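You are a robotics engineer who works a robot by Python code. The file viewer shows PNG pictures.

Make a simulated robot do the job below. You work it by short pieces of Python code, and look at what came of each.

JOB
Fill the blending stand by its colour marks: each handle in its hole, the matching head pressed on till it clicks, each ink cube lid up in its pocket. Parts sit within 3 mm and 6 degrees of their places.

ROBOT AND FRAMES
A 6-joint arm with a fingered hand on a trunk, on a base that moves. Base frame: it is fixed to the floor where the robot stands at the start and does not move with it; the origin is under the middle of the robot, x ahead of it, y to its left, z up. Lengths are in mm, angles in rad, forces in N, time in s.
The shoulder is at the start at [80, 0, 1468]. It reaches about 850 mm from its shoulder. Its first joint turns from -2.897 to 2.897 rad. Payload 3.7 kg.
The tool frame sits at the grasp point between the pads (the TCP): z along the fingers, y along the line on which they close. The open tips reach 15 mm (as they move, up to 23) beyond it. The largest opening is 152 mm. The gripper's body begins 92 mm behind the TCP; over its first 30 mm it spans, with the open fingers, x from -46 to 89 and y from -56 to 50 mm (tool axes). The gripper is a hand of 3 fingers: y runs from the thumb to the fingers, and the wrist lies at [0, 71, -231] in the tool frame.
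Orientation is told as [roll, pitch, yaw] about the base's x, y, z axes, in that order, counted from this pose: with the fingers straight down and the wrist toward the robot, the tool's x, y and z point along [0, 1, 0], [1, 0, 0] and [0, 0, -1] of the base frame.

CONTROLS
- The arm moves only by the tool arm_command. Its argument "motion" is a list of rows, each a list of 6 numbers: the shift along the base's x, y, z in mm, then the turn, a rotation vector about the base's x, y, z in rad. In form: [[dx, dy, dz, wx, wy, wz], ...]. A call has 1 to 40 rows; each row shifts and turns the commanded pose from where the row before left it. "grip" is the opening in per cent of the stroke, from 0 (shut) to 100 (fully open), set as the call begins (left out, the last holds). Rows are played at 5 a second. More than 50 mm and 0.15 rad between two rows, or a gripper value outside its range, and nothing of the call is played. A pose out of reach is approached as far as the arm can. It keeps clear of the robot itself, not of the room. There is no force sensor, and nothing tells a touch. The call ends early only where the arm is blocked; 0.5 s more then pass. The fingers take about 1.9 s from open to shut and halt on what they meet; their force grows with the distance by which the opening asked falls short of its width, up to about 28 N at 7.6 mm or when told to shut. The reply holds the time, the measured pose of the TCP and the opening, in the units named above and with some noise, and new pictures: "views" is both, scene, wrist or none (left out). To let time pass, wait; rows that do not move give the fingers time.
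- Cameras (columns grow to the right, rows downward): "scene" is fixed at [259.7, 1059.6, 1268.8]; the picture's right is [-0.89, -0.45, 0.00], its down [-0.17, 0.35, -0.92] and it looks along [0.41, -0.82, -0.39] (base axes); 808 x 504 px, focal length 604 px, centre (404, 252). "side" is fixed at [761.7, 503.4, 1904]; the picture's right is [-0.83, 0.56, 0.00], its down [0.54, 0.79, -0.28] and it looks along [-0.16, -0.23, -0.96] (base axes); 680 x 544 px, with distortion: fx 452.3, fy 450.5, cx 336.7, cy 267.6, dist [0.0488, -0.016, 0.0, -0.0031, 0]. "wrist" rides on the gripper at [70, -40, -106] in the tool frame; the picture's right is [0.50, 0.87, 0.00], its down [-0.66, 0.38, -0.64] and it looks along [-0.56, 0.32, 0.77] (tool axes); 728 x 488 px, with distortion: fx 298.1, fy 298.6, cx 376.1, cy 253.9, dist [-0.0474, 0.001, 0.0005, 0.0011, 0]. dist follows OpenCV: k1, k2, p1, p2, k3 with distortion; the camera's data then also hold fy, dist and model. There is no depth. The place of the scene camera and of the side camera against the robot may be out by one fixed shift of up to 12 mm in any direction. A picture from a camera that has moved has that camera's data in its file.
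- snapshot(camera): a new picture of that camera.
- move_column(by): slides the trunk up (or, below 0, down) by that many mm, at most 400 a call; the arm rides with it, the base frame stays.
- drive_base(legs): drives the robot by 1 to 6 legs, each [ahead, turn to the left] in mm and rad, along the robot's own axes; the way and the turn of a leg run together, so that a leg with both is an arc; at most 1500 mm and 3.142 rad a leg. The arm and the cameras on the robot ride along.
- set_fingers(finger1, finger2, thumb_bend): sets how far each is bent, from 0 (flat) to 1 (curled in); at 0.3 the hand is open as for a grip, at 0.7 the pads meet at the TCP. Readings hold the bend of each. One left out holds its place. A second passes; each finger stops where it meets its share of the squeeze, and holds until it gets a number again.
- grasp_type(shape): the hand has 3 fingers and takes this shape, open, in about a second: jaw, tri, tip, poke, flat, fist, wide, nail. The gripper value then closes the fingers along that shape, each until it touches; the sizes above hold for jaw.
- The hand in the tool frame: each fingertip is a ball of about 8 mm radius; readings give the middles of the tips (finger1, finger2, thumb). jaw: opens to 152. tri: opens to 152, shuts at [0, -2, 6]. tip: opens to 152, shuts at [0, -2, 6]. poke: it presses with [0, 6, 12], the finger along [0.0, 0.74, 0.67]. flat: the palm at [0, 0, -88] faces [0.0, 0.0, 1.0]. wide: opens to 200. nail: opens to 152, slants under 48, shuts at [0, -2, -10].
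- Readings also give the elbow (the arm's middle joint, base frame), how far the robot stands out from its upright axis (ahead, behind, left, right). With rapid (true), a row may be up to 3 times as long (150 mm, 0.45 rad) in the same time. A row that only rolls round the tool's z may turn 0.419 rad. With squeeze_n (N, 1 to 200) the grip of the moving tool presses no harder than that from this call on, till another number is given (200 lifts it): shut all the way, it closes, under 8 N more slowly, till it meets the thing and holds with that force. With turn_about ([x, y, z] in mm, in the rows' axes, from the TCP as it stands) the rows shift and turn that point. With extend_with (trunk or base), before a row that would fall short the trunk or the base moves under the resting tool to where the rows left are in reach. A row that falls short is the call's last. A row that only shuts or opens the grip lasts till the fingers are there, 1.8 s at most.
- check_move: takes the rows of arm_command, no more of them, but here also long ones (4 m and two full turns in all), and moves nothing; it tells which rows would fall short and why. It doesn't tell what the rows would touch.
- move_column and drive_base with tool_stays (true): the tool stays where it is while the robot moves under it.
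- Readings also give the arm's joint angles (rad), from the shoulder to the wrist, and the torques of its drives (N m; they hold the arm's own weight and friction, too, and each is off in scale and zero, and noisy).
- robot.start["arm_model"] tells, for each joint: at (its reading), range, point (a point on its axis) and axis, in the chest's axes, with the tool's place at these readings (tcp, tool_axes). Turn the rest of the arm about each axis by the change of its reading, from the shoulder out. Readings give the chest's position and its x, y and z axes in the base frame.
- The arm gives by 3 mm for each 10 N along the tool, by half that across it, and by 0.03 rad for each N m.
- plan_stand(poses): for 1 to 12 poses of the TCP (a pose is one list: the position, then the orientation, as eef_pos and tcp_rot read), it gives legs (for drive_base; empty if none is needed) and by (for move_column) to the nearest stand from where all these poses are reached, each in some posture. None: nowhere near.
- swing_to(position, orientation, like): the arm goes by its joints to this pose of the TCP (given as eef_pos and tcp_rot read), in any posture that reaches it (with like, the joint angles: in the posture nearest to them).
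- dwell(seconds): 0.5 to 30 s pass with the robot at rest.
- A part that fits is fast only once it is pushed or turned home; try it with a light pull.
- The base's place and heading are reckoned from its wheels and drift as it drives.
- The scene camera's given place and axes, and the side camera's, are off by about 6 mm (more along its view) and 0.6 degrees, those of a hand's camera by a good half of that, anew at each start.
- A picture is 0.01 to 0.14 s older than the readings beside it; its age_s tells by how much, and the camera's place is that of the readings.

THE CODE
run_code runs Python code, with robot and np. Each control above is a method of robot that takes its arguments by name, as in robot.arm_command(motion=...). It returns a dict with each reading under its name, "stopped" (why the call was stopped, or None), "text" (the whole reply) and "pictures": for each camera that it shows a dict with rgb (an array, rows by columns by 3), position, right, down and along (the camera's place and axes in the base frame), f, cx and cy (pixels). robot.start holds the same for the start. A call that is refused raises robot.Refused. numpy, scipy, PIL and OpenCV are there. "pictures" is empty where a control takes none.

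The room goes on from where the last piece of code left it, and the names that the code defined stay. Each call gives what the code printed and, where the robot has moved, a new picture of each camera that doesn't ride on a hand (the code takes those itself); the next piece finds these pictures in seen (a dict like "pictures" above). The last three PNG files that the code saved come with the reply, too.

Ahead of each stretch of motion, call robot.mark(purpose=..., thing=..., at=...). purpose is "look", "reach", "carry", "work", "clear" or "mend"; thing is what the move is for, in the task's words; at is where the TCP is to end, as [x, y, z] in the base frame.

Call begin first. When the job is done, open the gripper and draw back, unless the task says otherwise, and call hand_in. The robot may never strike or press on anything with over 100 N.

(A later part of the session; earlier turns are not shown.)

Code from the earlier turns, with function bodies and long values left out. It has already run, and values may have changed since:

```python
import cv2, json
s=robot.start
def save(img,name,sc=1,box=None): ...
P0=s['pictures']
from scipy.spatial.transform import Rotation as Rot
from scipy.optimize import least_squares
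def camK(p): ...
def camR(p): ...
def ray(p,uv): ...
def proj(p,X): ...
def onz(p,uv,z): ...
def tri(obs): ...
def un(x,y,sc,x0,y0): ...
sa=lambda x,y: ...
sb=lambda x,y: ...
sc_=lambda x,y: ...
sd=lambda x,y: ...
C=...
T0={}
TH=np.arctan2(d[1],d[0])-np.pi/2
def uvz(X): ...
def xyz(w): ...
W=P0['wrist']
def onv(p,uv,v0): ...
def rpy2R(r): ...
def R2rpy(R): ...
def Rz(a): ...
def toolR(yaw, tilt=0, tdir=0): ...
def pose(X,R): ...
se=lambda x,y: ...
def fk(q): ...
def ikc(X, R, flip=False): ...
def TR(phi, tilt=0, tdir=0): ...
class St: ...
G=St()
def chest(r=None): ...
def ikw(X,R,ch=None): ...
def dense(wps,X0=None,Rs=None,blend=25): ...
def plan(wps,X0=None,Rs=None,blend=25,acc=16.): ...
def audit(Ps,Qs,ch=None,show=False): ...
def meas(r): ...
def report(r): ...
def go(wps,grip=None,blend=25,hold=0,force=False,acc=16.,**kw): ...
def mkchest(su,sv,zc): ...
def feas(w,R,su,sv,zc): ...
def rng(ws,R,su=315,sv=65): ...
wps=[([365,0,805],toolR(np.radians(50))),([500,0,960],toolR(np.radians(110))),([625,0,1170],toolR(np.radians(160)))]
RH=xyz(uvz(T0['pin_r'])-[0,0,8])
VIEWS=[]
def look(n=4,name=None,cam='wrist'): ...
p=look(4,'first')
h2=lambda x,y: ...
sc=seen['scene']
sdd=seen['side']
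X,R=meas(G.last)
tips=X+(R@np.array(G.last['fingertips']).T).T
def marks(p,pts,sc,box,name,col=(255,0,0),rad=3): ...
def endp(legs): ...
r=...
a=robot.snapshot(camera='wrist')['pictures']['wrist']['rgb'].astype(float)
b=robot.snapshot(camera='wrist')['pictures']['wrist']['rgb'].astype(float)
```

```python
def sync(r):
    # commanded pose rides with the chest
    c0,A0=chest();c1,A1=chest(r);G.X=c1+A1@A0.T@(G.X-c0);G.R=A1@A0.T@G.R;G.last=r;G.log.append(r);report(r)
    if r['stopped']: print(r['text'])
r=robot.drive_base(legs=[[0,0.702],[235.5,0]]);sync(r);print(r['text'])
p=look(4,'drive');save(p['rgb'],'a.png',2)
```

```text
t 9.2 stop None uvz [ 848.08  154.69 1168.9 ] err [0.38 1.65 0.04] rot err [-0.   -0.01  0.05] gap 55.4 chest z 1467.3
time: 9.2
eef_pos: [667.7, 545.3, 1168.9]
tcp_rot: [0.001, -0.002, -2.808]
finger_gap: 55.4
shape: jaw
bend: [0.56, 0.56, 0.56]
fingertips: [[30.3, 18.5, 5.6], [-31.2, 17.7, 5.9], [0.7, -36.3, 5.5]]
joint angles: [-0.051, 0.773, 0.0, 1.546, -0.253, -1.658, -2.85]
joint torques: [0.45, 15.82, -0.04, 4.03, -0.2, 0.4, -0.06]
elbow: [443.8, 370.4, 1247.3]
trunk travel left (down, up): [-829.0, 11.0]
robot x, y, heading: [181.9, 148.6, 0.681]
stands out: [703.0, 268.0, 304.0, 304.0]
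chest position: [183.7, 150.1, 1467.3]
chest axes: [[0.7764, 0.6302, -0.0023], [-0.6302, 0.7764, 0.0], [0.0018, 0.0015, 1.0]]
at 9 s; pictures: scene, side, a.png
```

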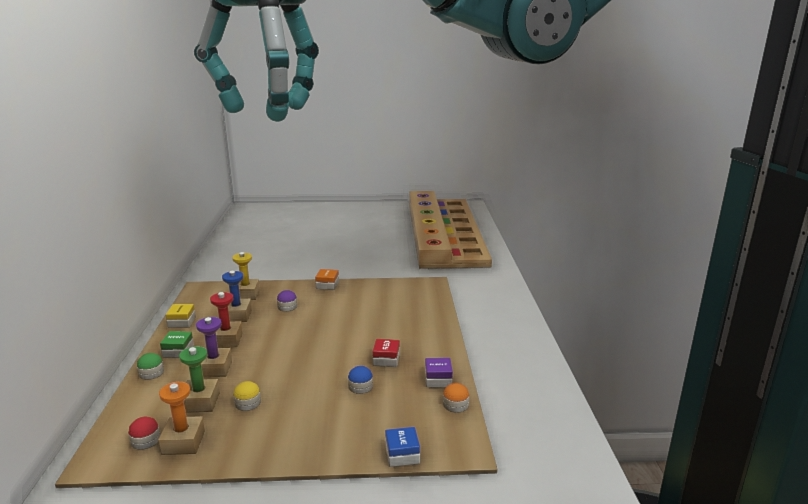

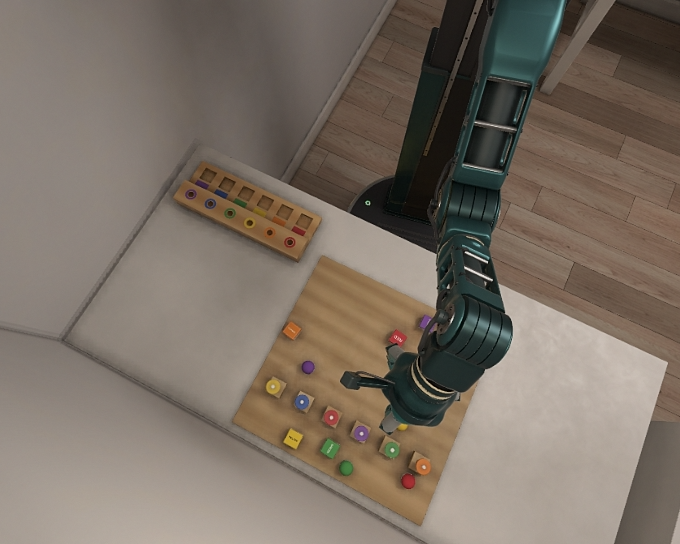

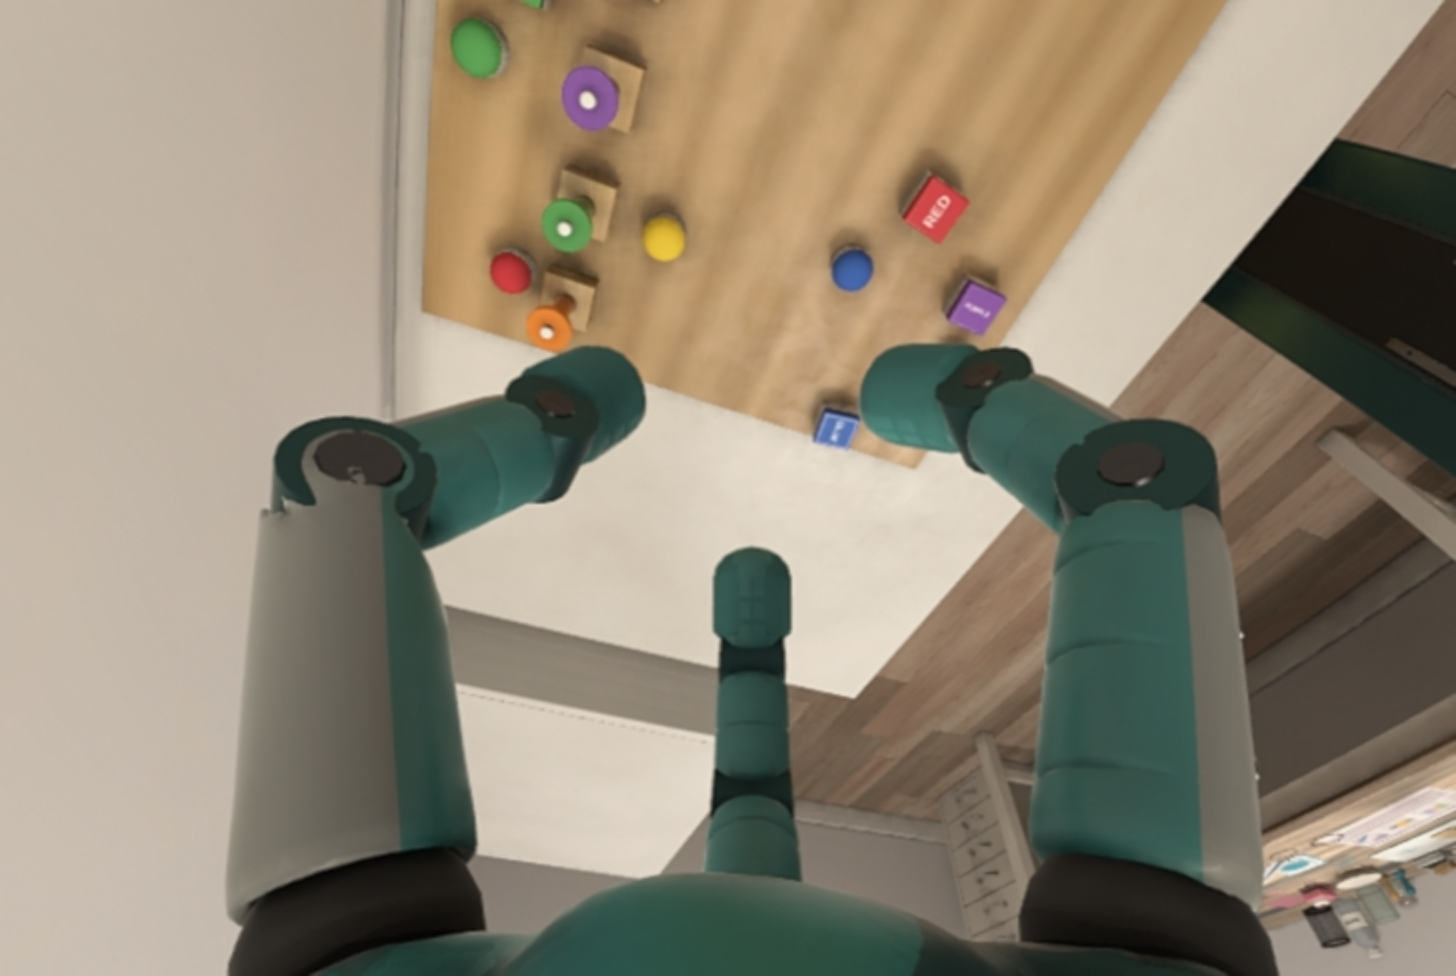

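```python
r=robot.move_column(by=-175);sync(r);print(r['text'])
p=look(4,'col');save(p['rgb'],'a.png',2)
sc1=look(4,cam='scene')
save(sc1['rgb'],'b.png',4,(130,30,400,300))
```

```text
t 11.9 stop None uvz [845.86 151.69 994.3 ] err [ 1.03 -1.16 -3.05] rot err [ 0.07 -0.02  0.1 ] gap 55.4 chest z 1294.2
time: 11.9
eef_pos: [667.2, 541.6, 994.3]
tcp_rot: [-0.001, 0.001, -2.807]
finger_gap: 55.4
shape: jaw
bend: [0.56, 0.56, 0.56]
fingertips: [[30.3, 18.5, 5.6], [-31.2, 17.7, 5.9], [0.7, -36.3, 5.5]]
joint angles: [-0.051, 0.771, 0.0, 1.545, -0.253, -1.655, -2.85]
joint torques: [0.46, 14.92, 0.06, 3.92, -0.2, 0.54, -0.01]
elbow: [439.8, 374.1, 1075.8]
trunk travel left (down, up): [-654.0, 186.0]
robot x, y, heading: [181.8, 148.6, 0.681]
stands out: [700.0, 268.0, 304.0, 304.0]
chest position: [180.7, 148.1, 1294.2]
chest axes: [[0.7764, 0.6302, 0.0002], [-0.6302, 0.7764, 0.0], [-0.0002, -0.0001, 1.0]]
at 12 s; pictures: scene, side, a.png, b.png
```

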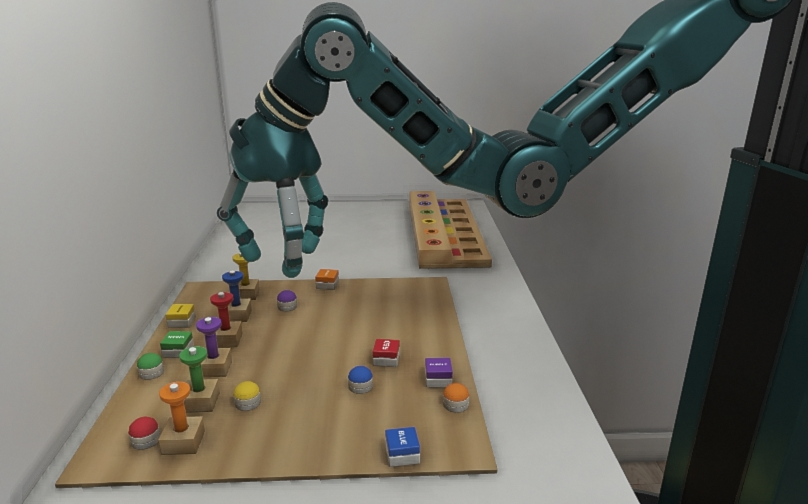

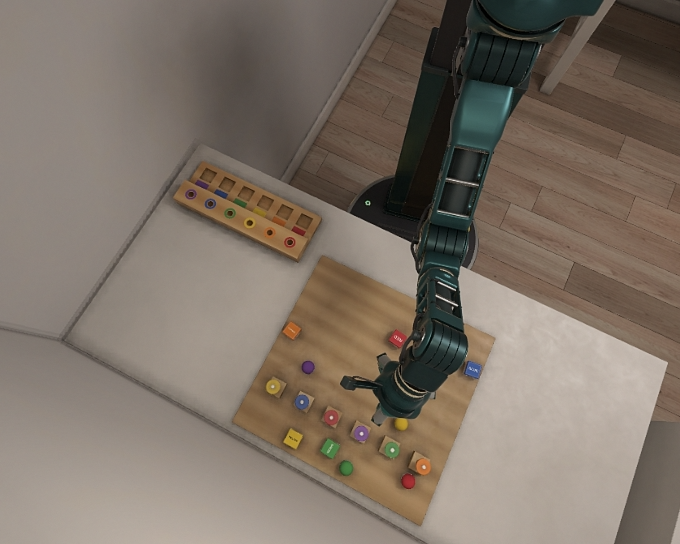

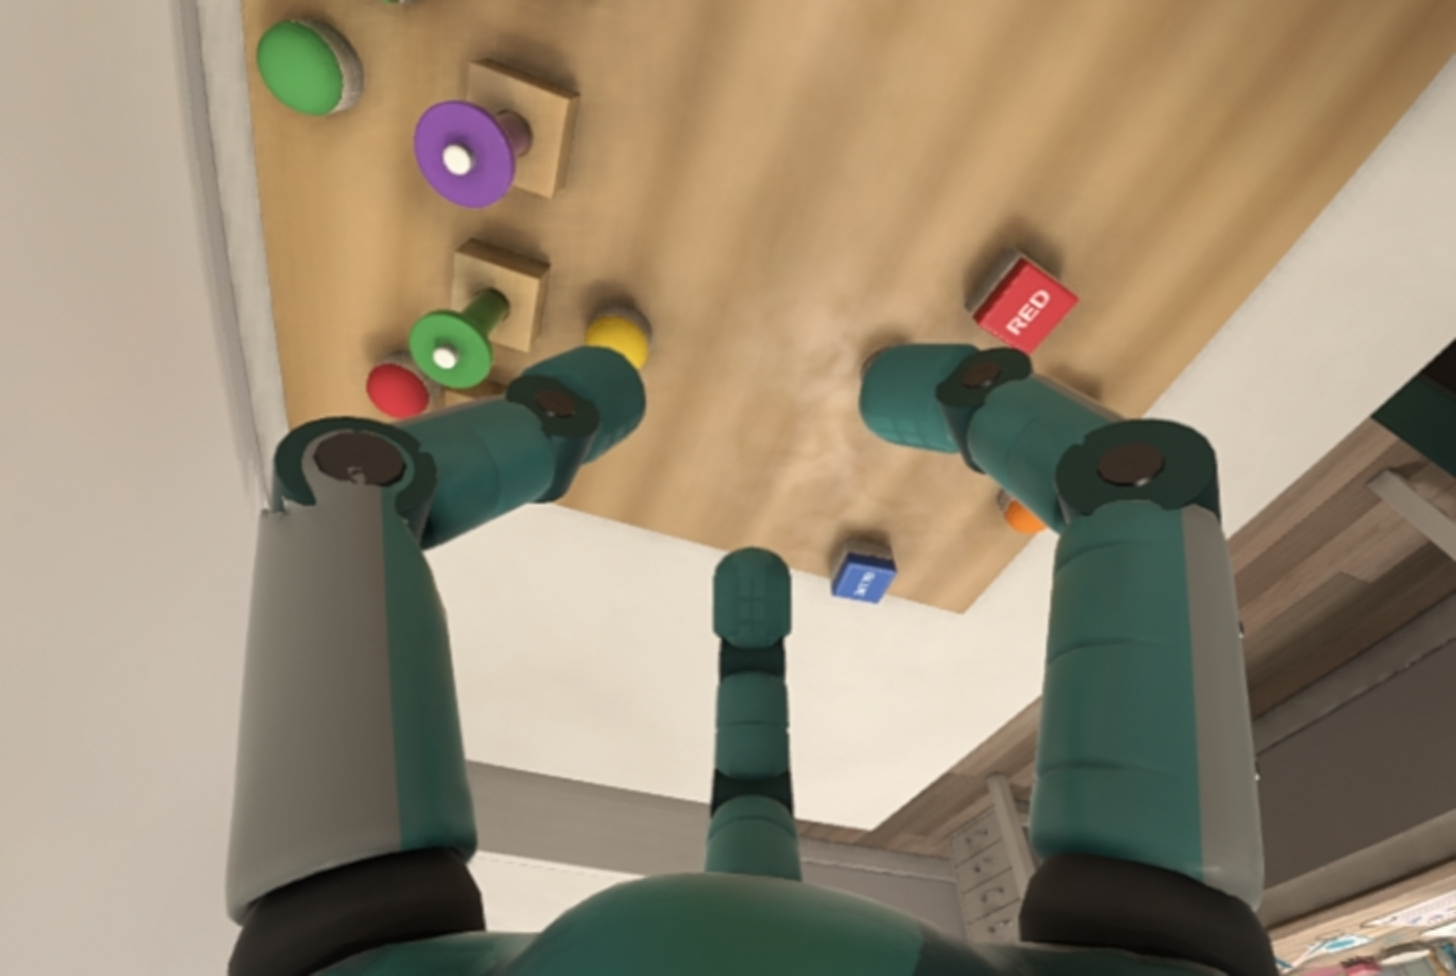

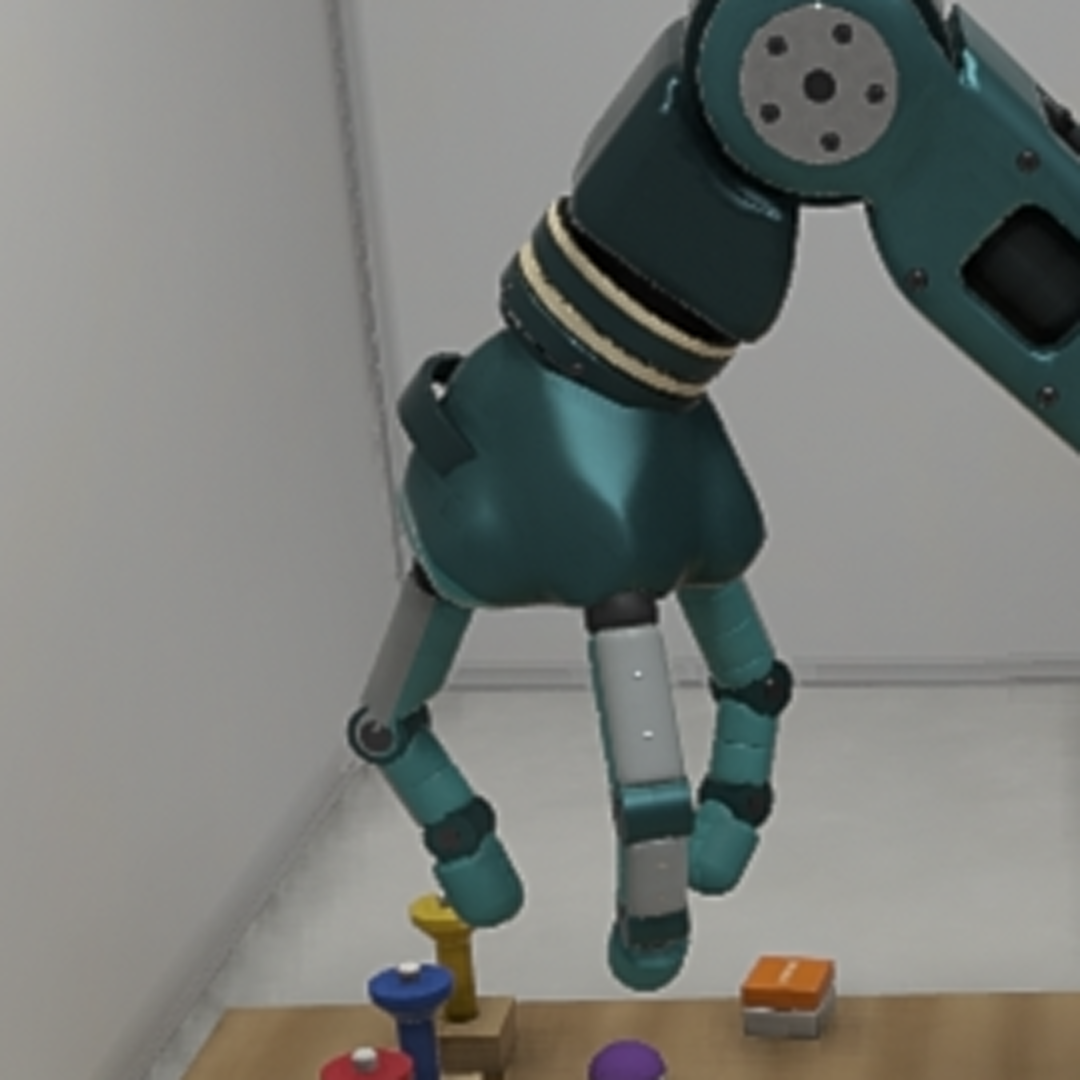

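```python
def blob(p,uv,rad,fn):
    img=p['rgb'].astype(float);x,y=int(round(uv[0])),int(round(uv[1]))
    x0,y0=max(0,x-rad),max(0,y-rad);sub=img[y0:y+rad+1,x0:x+rad+1];w=fn(sub)
    yy,xx=np.mgrid[:sub.shape[0],:sub.shape[1]];return np.array([(w*xx).sum()/w.sum()+x0,(w*yy).sum()/w.sum()+y0])
white=lambda s_:np.clip((s_.min(2)-170)/40,0,1)
v1,v2=VIEWS[1],VIEWS[2]
for k,a,b in [('pin_p',(588,99),(456,159)),('pin_g',(564,228),(444,357))]:
    a=blob(v1,h2(*a),6,white);b=blob(v2,h2(*b),10,white)
    X,e=tri([(v1,a),(v2,b)]);print(k,uvz(X),e,uvz(T0[k]), uvz(onz(v2,b,897)))
X,e=tri([(v1,h2(917,468)),(v2,h2(963,613))]);print('brd2',uvz(X),e,uvz(T0['brd2']))
X,e=tri([(v1,h2(936,208)),(v2,h2(1028,309))]);print('cube r',uvz(X),e,uvz(T0['cube_r']))
X,e=tri([(v1,h2(836,431)),(v2,h2(864,583))]);print('cube b',uvz(X),e,uvz(T0['cube_b']))
# resync the commanded pose from the last readings
G.X=np.array([667.0,542.2,995.0]);G.R=rpy2R([0,0,-2.8085])
for v in VIEWS:
    print(v['position'],np.array(camR(v)))
```

```text
pin_p [948.28 138.53 893.77] [0.4, 0.4] [950.47 149.45 910.12] [946.83 137.88 897.  ]
pin_g [947.95 208.42 896.8 ] [0.5, 0.5] [949.58 218.68 910.88] [947.44 208.56 897.  ]
brd2 [619.54 331.52 828.22] [0.7, 0.7] [626.18 340.31 841.97]
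cube r [730.24 125.74 856.77] [0.1, 0.1] [732.71 137.68 862.81]
cube b [715.3  307.72 850.62] [0.7, 0.7] [719.54 316.44 864.35]
[ 640.3  -79.3 1276.1] [[-0.98 -0.18  0.  ]
 [-0.13  0.75  0.64]
 [-0.11  0.63 -0.76]]
[ 730.8  490.7 1275.3] [[-0.66 -0.76  0.  ]
 [-0.58  0.5   0.64]
 [-0.49  0.42 -0.76]]
[ 727.4  487.8 1101.1] [[-0.66 -0.76 -0.  ]
 [-0.58  0.5   0.65]
 [-0.49  0.42 -0.76]]
at 12 s; pictures: none, as the robot has not moved
```

```python
robot.mark(purpose='reach',thing='red handle',at=xyz([948,69,893]).tolist())
r=go([(xyz([948,69,950]),TR(163))],grip=32,hold=1)
print(r['fingertips'])
p=look(4,'hov_hr');save(p['rgb'],'a.png',2)
sc1=look(4,cam='scene')
save(sc1['rgb'],'b.png',5,(130,190,330,390))
```

```text
t 13.6 stop None uvz [946.73  68.94 951.  ] err [-1.27 -0.06  1.  ] rot err [ 0.21  0.1  -0.06] gap 48.8 chest z 1294.2
[[28.2, 16.6, 5.5], [-28.3, 16.2, 6.3], [0.1, -33.1, 5.9]]
at 14 s; pictures: scene, side, a.png, b.png
```

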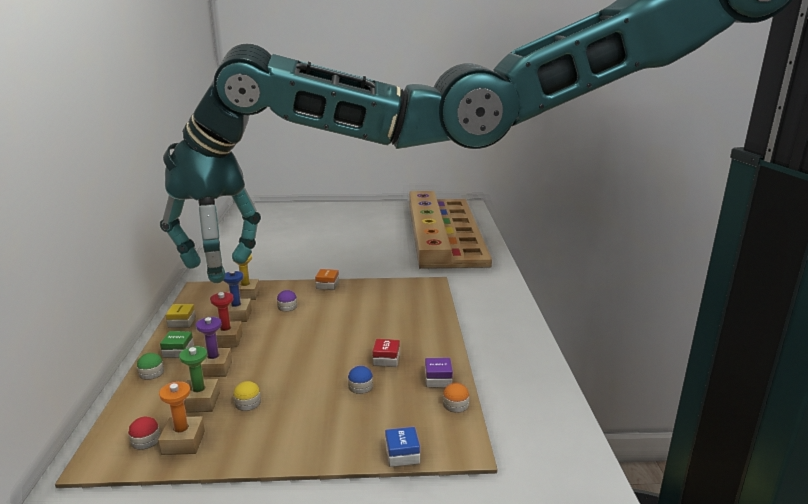

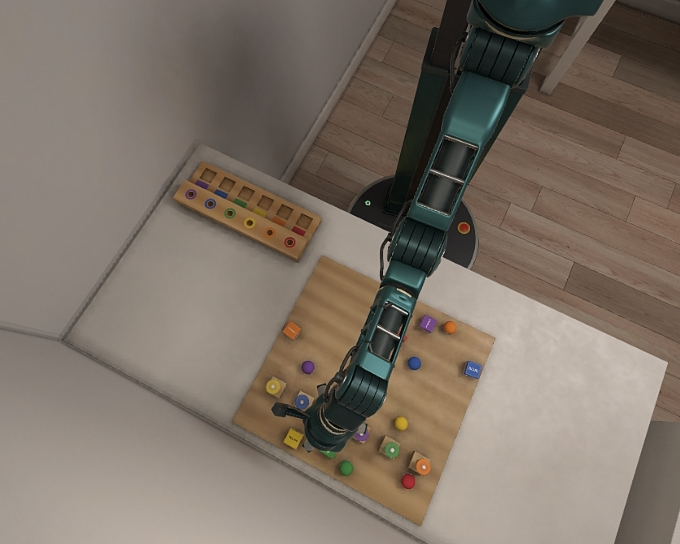

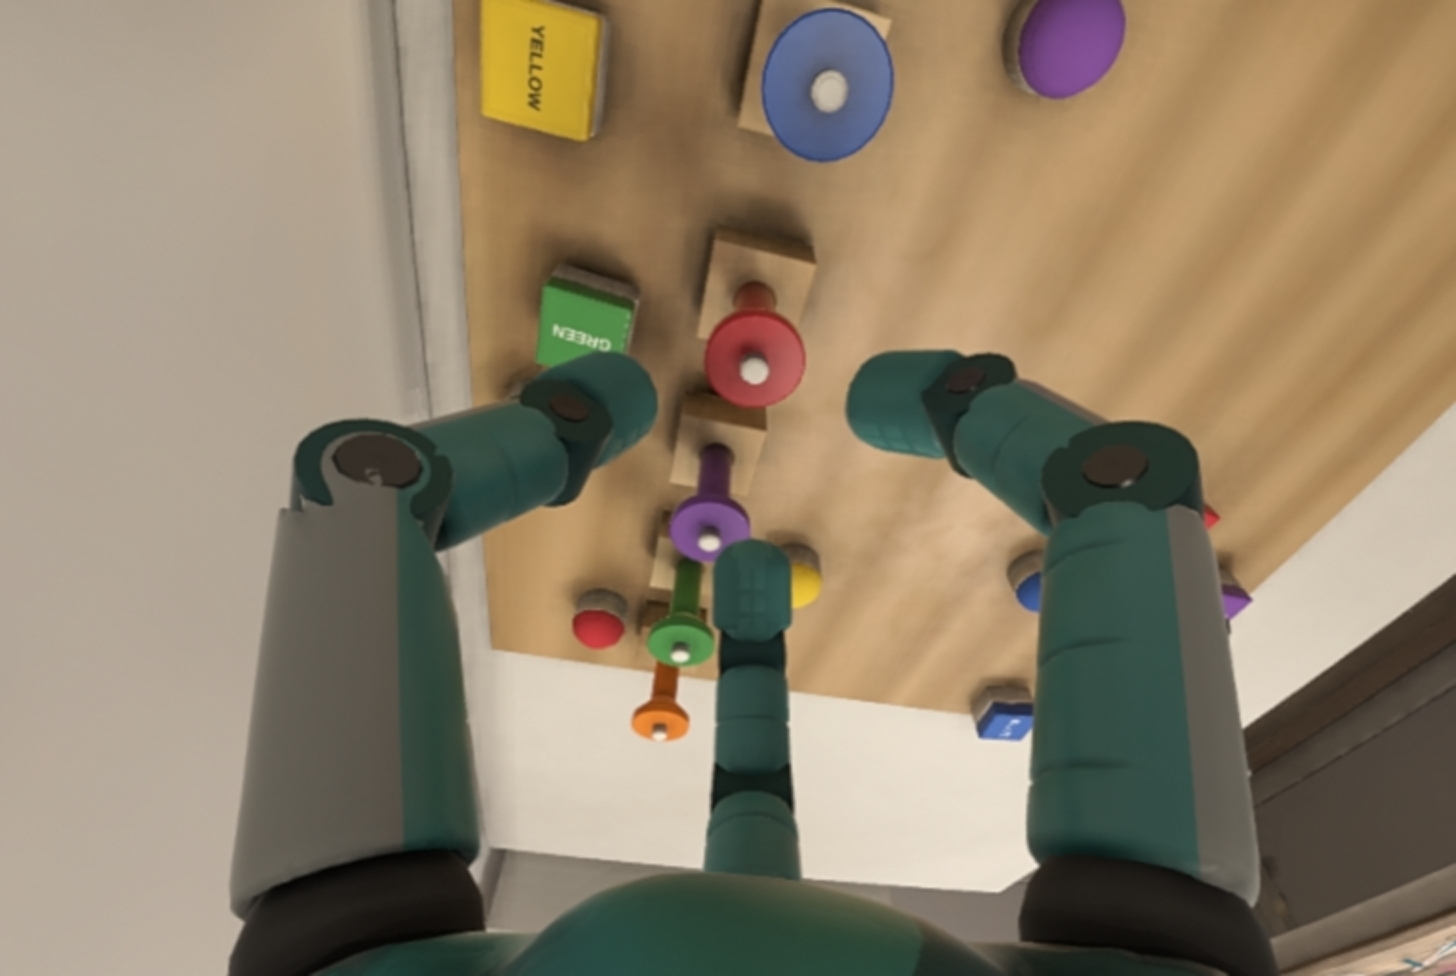

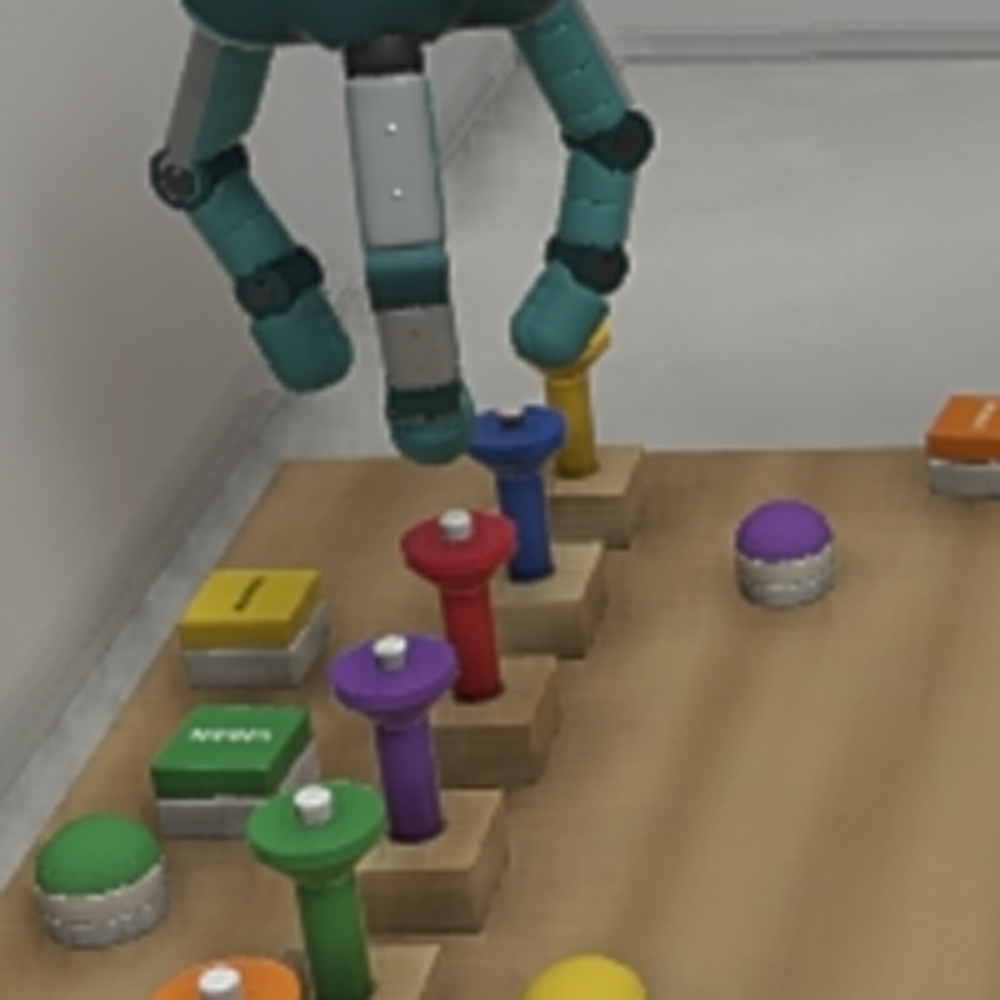

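```python
save(p['rgb'],'a.png',6,(270,90,450,260))
save(p['rgb'],'b.png',8,(280,220,420,380))
sc2=look(12,cam='scene')
save(sc2['rgb'],'c.png',10,(120,365,270,460))
```

```text
at 14 s; pictures: a.png, b.png, c.png
```

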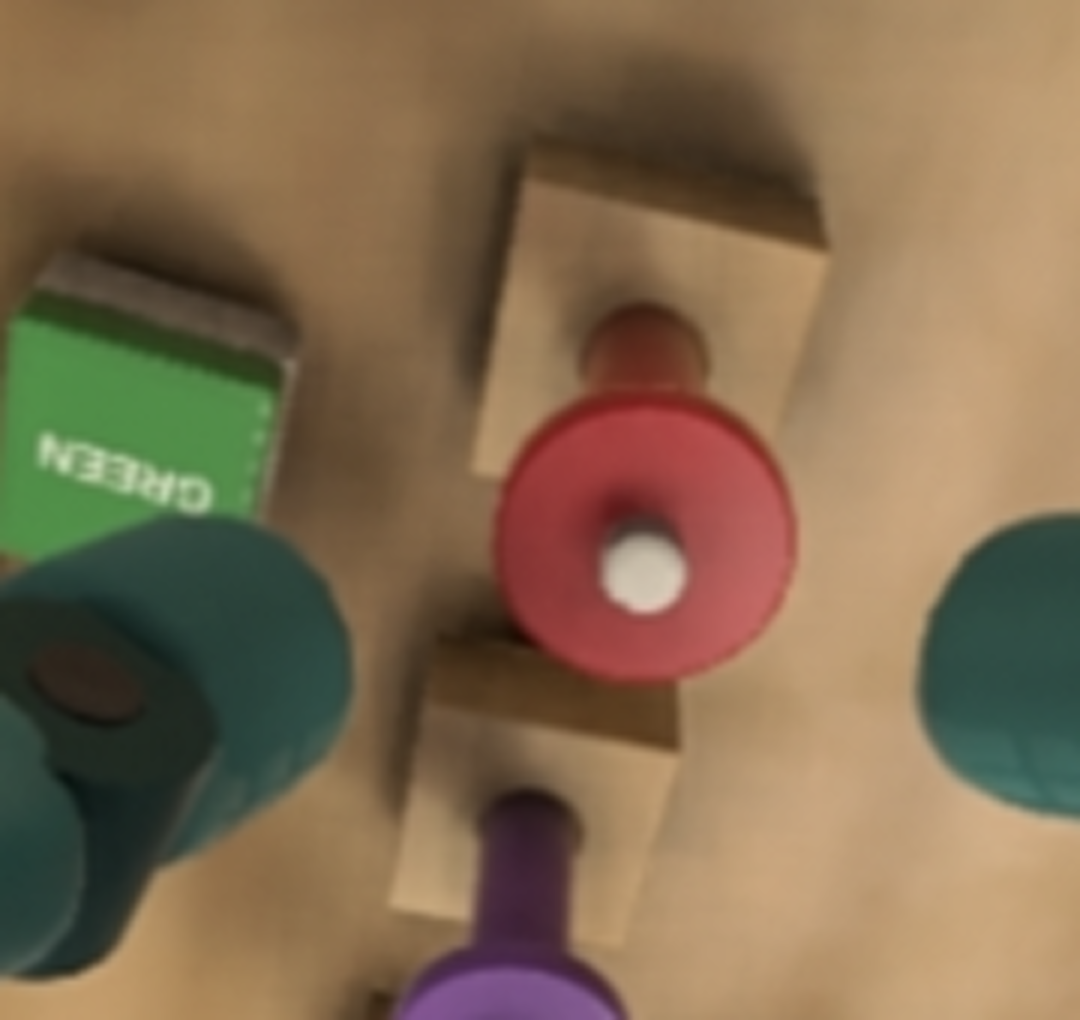

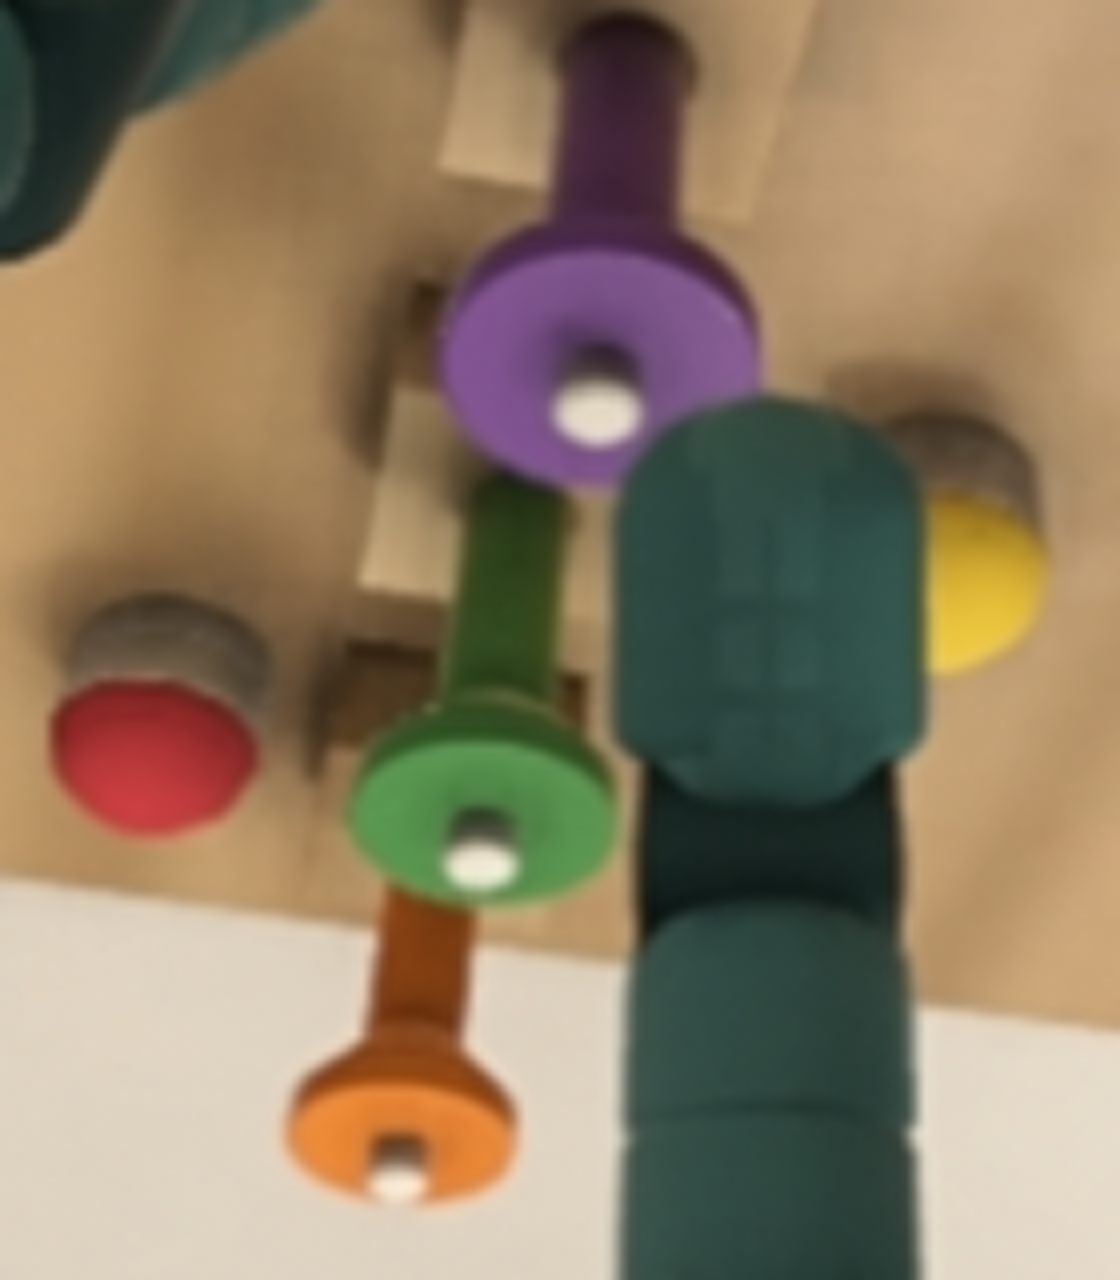

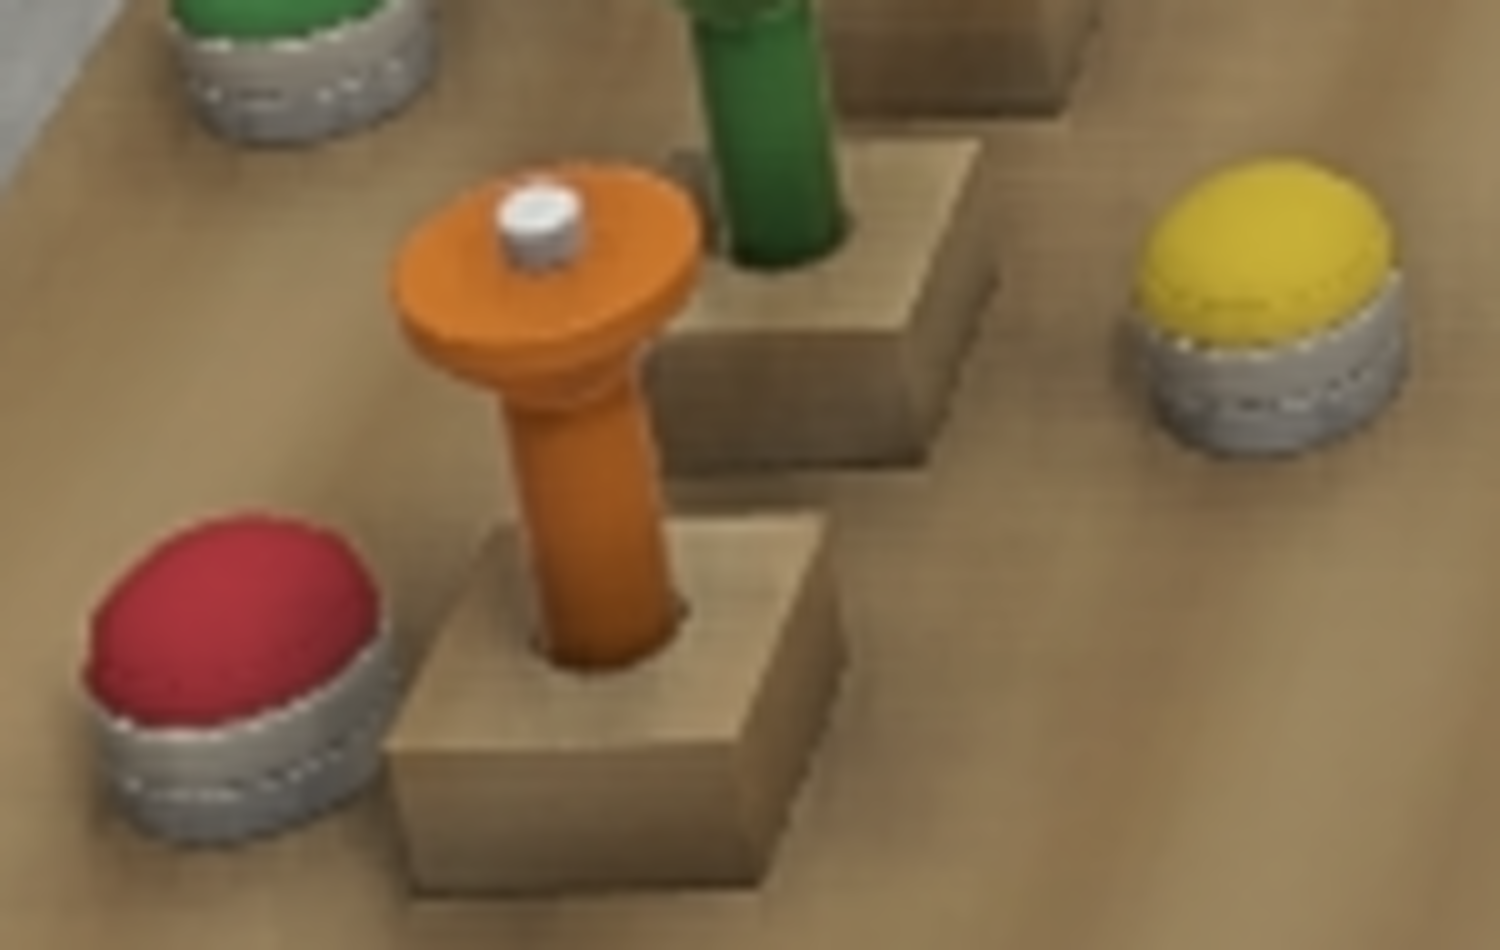

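```python
CAMT=np.array([70,-40,-106.])
sdA=look(8,cam='side')
FIX={'scene':sc2,'side':P0['side']}
FIX['scene']=dict(sc2)
OBS=[]  # (view key, point name, uv, sigma)
def add(v,n,uv,sg=0.5): OBS.append((v,n,np.array(uv,float),sg))
for k,(a,b) in C.items():
    if k in('tab',) or k.startswith('head') or k.startswith('pk'): continue
    if k.startswith('pin'):
        a=blob(P0['scene'],a,4,lambda s_:np.clip((s_.min(2)-175)/40,0,1)); b=blob(P0['side'],b,3,lambda s_:np.clip((s_.min(2)-150)/40,0,1))
        add('scene',k,a,.35);add('side',k,b,.25)
    else: add('scene',k,a,.7);add('side',k,b,.5)
for k,px in [('hole_b',(538,15)),('hole_g',(584,121)),('hole_y',(624,214)),('hole_o',(659,293)),('hole_r',(689,362)),('brd1',(742,419)),('brd2',(856,694)),('pin_o',(610,766)),('st_fl',(823,351)),('pin_b',(482,642)),('pin_r',(519,678)),('pin_p',(554,711))]: add(0,k,h2(*px),.7)
for k,px in [('pin_p',(588,99)),('pin_g',(564,228)),('pin_o',(546,332))]: add(1,k,blob(VIEWS[1],h2(*px),6,white),.3)
for k,px in [('brd2',(917,468)),('brd3',(422,312)),('cube_r',(936,208)),('cube_b',(836,431)),('cube_p',(978,308))]: add(1,k,h2(*px),.8)
for k,px in [('pin_p',(456,159)),('pin_g',(444,357))]: add(2,k,blob(VIEWS[2],h2(*px),10,white),.3)
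for k,px in [('brd2',(963,613)),('cube_r',(1028,309)),('cube_b',(864,583))]: add(2,k,h2(*px),.8)
add(3,'pin_r',un(643,573,6,270,90),.3);add(3,'pin_p',un(597,412,8,280,220),.3);add(3,'pin_g',un(481,863,8,280,220),.3);add(3,'pin_o',un(397,1183,8,280,220),.4);add(3,'pin_b',h2(828.5,92.5),.6)
add(3,'brd3',h2(491,648),.8);add(3,'cube_y',h2(537,67),1.)
def corr(p,d,tool=False):
    q=dict(p);Rc=camR(p)
    q['position']=np.array(p['position'])+Rc.T@d[:3];M=Rot.from_rotvec(d[3:]).as_matrix()@Rc
    q['right'],q['down'],q['along']=M;return q
VSIG={0:(8,0.012),1:(3,0.004)}
PTS={k:T0[k]+xyz([-3,-10,-13]) for k in T0}
CAL={'m':np.zeros(6),'scene':np.zeros(6),'side':np.zeros(6)}
def cam(v,cal=None):
    cal=cal or CAL
    if isinstance(v,str): return corr(FIX[v],cal[v])
    q=corr(VIEWS[v],cal['m'])
    return corr(q,cal[v]) if v in cal else q
def ba(extra=None,verbose=True):
    names=sorted({o[1] for o in OBS});vs=sorted({o[0] for o in OBS if not isinstance(o[0],str)});keys=['m','scene','side']+vs
    def unpack(x):
        cal={k:x[6*i:6*i+6]*[1,1,1,.001,.001,.001] for i,k in enumerate(keys)};n=6*len(keys)
        return cal,{k:x[n+3*i:n+3*i+3] for i,k in enumerate(names)}
    by={}
    for o in OBS: by.setdefault(o[0],[]).append(o)
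    def res(x):
        cal,P=unpack(x);out=[]
        for v,os_ in by.items():
            out.append(((proj(cam(v,cal),[P[o[1]] for o in os_])-np.array([o[2] for o in os_]))/np.array([o[3] for o in os_])[:,None]).ravel())
        out.append(cal['m']/([2.5]*3+[.005]*3))
        for k in('scene','side'): out.append(cal[k]/([12]*3+[.012]*3))
        for v in vs:
            a,b=VSIG.get(v,(0.6,0.0015));out.append(cal[v]/([a]*3+[b]*3))
        for pre in('pin_','hole_','brd','cube_','hold_'):
            zs=np.array([P[k][2] for k in names if k.startswith(pre)])
            if len(zs): out.append((zs-zs.mean())/0.15)
        if extra: out.append(extra(cal,P))
        return np.concatenate(out)
    x0=np.concatenate([CAL.get(k,np.zeros(6))*[1,1,1,1000,1000,1000] for k in keys]+[PTS[k] for k in names])
    sol=least_squares(res,x0,loss='soft_l1',f_scale=2)
    cal,P=unpack(sol.x);CAL.update(cal);PTS.update(P)
    cov=np.linalg.inv(sol.jac.T@sol.jac);sd_=np.sqrt(np.diag(cov))
    if verbose:
        print('cost',sol.cost,len(sol.fun))
        for i,k in enumerate(keys): print(k,sol.x[6*i:6*i+6],sd_[6*i:6*i+6])
        for i,k in enumerate(names): print(k,uvz(P[k]),sd_[6*len(keys)+3*i:][:3])
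        for o in OBS:
            e=proj(cam(o[0]),P[o[1]])[0]-o[2]
            if np.abs(e).max()>2.2*o[3]: print('res',o[0],o[1],e)
ba()
```

```text
cost 13.857360652296826 232
m [-0.57 -0.43 -0.6  -0.02 -1.3   4.14] [2.37 2.38 2.39 2.74 3.57 3.4 ]
scene [  2.86   3.37  -6.93   2.86 -10.32  -3.29] [4.25 2.98 5.2  1.68 3.9  2.39]
side [-8.02 -5.78  5.61  0.65  0.27 -5.98] [5.09 4.78 5.17 4.24 4.61 4.04]
0 [ 2.13 -5.54 -6.6   0.56  3.81 -4.32] [3.53 3.43 3.5  4.78 4.8  3.89]
1 [ 0.62  0.04  0.74  0.26 -0.08 -1.38] [1.37 1.64 1.28 3.24 2.79 2.6 ]
2 [-0.28 -0.21  0.15 -0.77  0.26  0.41] [0.54 0.54 0.54 1.46 1.39 1.4 ]
3 [ 0.21  0.21 -0.18  0.72 -0.43  0.2 ] [0.54 0.55 0.55 1.44 1.39 1.41]
brd1 [ 616.95 -125.78  823.54] [2.83 3.05 3.04]
brd2 [617.7  333.56 823.54] [3.32 3.06 3.04]
brd3 [1058.05  333.16  823.53] [2.92 3.33 3.04]
brd4 [1056.64 -126.77  823.55] [3.05 2.82 3.04]
cube_b [713.83 308.63 847.19] [3.02 2.92 2.96]
cube_g [1006.91   93.67  847.17] [2.71 2.72 2.96]
cube_o [ 819.04 -100.99  847.16] [2.65 2.74 2.96]
cube_p [662.29 175.5  847.17] [2.87 2.74 2.96]
cube_r [726.32 126.66 847.17] [2.62 2.57 2.96]
cube_y [1025.3    12.68  847.16] [2.66 2.58 2.96]
hole_b [ 630.32 -430.85  856.39] [3.23 3.96 3.1 ]
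hole_g [ 630.74 -375.11  856.38] [3.09 3.72 3.1 ]
hole_o [ 631.65 -262.45  856.38] [2.9  3.33 3.1 ]
hole_p [ 629.85 -486.93  856.39] [3.43 4.39 3.1 ]
hole_r [ 632.01 -206.15  856.39] [2.83 3.18 3.1 ]
hole_y [ 631.42 -318.63  856.39] [2.98 3.51 3.1 ]
pin_b [947.74  -2.86 897.86] [2.46 2.44 2.78]
pin_g [948.07 207.85 897.83] [2.54 2.74 2.78]
pin_o [948.34 278.15 897.85] [2.65 2.93 2.78]
pin_p [947.9  137.59 897.83] [2.47 2.58 2.77]
pin_r [947.88  67.14 897.85] [2.44 2.47 2.78]
pin_y [947.78 -72.78 897.86] [2.56 2.52 2.78]
st_bl [ 660.56 -169.15  857.92] [2.86 3.27 3.38]
st_br [ 657.79 -522.18  855.55] [3.55 4.8  3.77]
st_fl [ 532.81 -170.53  835.  ] [3.04 3.33 3.3 ]
st_fr [ 528.36 -520.45  835.07] [3.65 5.2  3.9 ]
at 14 s; pictures: none, as the robot has not moved
```

```python
def circ(c,r,n=72,R=None):
    a=np.linspace(0,2*np.pi,n,endpoint=False);P=np.stack([r*np.cos(a),r*np.sin(a),0*a],1)
    if R is not None: P=P@R.T
    return np.array(c)+P
def sph(p,c,r,n=48):
    d=np.array(c)-p['position'];D=np.linalg.norm(d);d/=D;e1=np.cross(d,[0.1,0.2,1]);e1/=np.linalg.norm(e1);e2=np.cross(d,e1)
    a=np.linspace(0,2*np.pi,n,endpoint=False);rr=r*np.sqrt(1-r*r/D/D)
    return np.array(c)-d*r*r/D+rr*(np.cos(a)[:,None]*e1+np.sin(a)[:,None]*e2)
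# nominal camera in the tool frame
X,R=meas(s);CT=dict(W);CT['position']=R.T@(W['position']-X);M=camR(W)@R;print(CT['position'],M)
def toolpose(p,corrected=False):
    R=camR(p).T@CM;return np.array(p['position'])-R@CP,R
al=-CAMT/np.linalg.norm(CAMT)
print(al, [ (meas(G.log[i])[1].T@(VIEWS[i]['position']-meas(G.log[i])[0])) for i in range(4)])
Ms=[camR(VIEWS[i])@meas(G.log[i])[1] for i in (0,2,3)]+[M]
np.set_printoptions(precision=4);print(np.mean(Ms,0));np.set_printoptions(precision=2)
Uu,_,Vt=np.linalg.svd(np.mean(Ms,0));CM=Uu@Vt;CP=CAMT.copy()
def tcam(p,m=None):
    q=dict(p);q['position']=CP.copy();q['right'],q['down'],q['along']=CM;return corr(q,CAL['m'] if m is None else m)
def tips(r): return np.array([[r*.866,r*.5,6],[-r*.866,r*.5,6],[0,-r,6]])
q=tcam(VIEWS[3],np.zeros(6));marks(q,np.vstack([sph(q,t,8) for t in tips(32.6)]),6,(270,160,500,330),'a.png',rad=1)
q=tcam(W,np.zeros(6));marks(q,np.vstack([sph(q,t,8) for t in tips(84)]),3,(110,100,650,380),'b.png',rad=1)
X,R=toolpose(VIEWS[3]);q=cam('scene')
pr=PTS['pin_r']
marks(q,np.vstack([sph(q,X+R@t,8,24) for t in tips(32.6)]+[circ(pr,4.3,20),circ(pr-[0,0,6],15.5,40),circ(pr-[0,0,11],15.5,40)]),12,(170,230,265,340),'c.png',rad=1)
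```

```text
[  70.4   -39.69 -105.54] [[ 0.5   0.87  0.  ]
 [-0.66  0.38 -0.64]
 [-0.56  0.32  0.77]]
[-0.53  0.3   0.8 ] [array([  69.75,  -41.29, -104.35]), array([  72.36,  -41.53, -106.41]), array([  70.48,  -39.3 , -106.83]), array([  70.22,  -42.  , -104.22])]
[[ 0.4997  0.8662 -0.0003]
 [-0.6631  0.3823 -0.6435]
 [-0.5573  0.3218  0.7655]]
at 14 s; pictures: a.png, b.png, c.png
```

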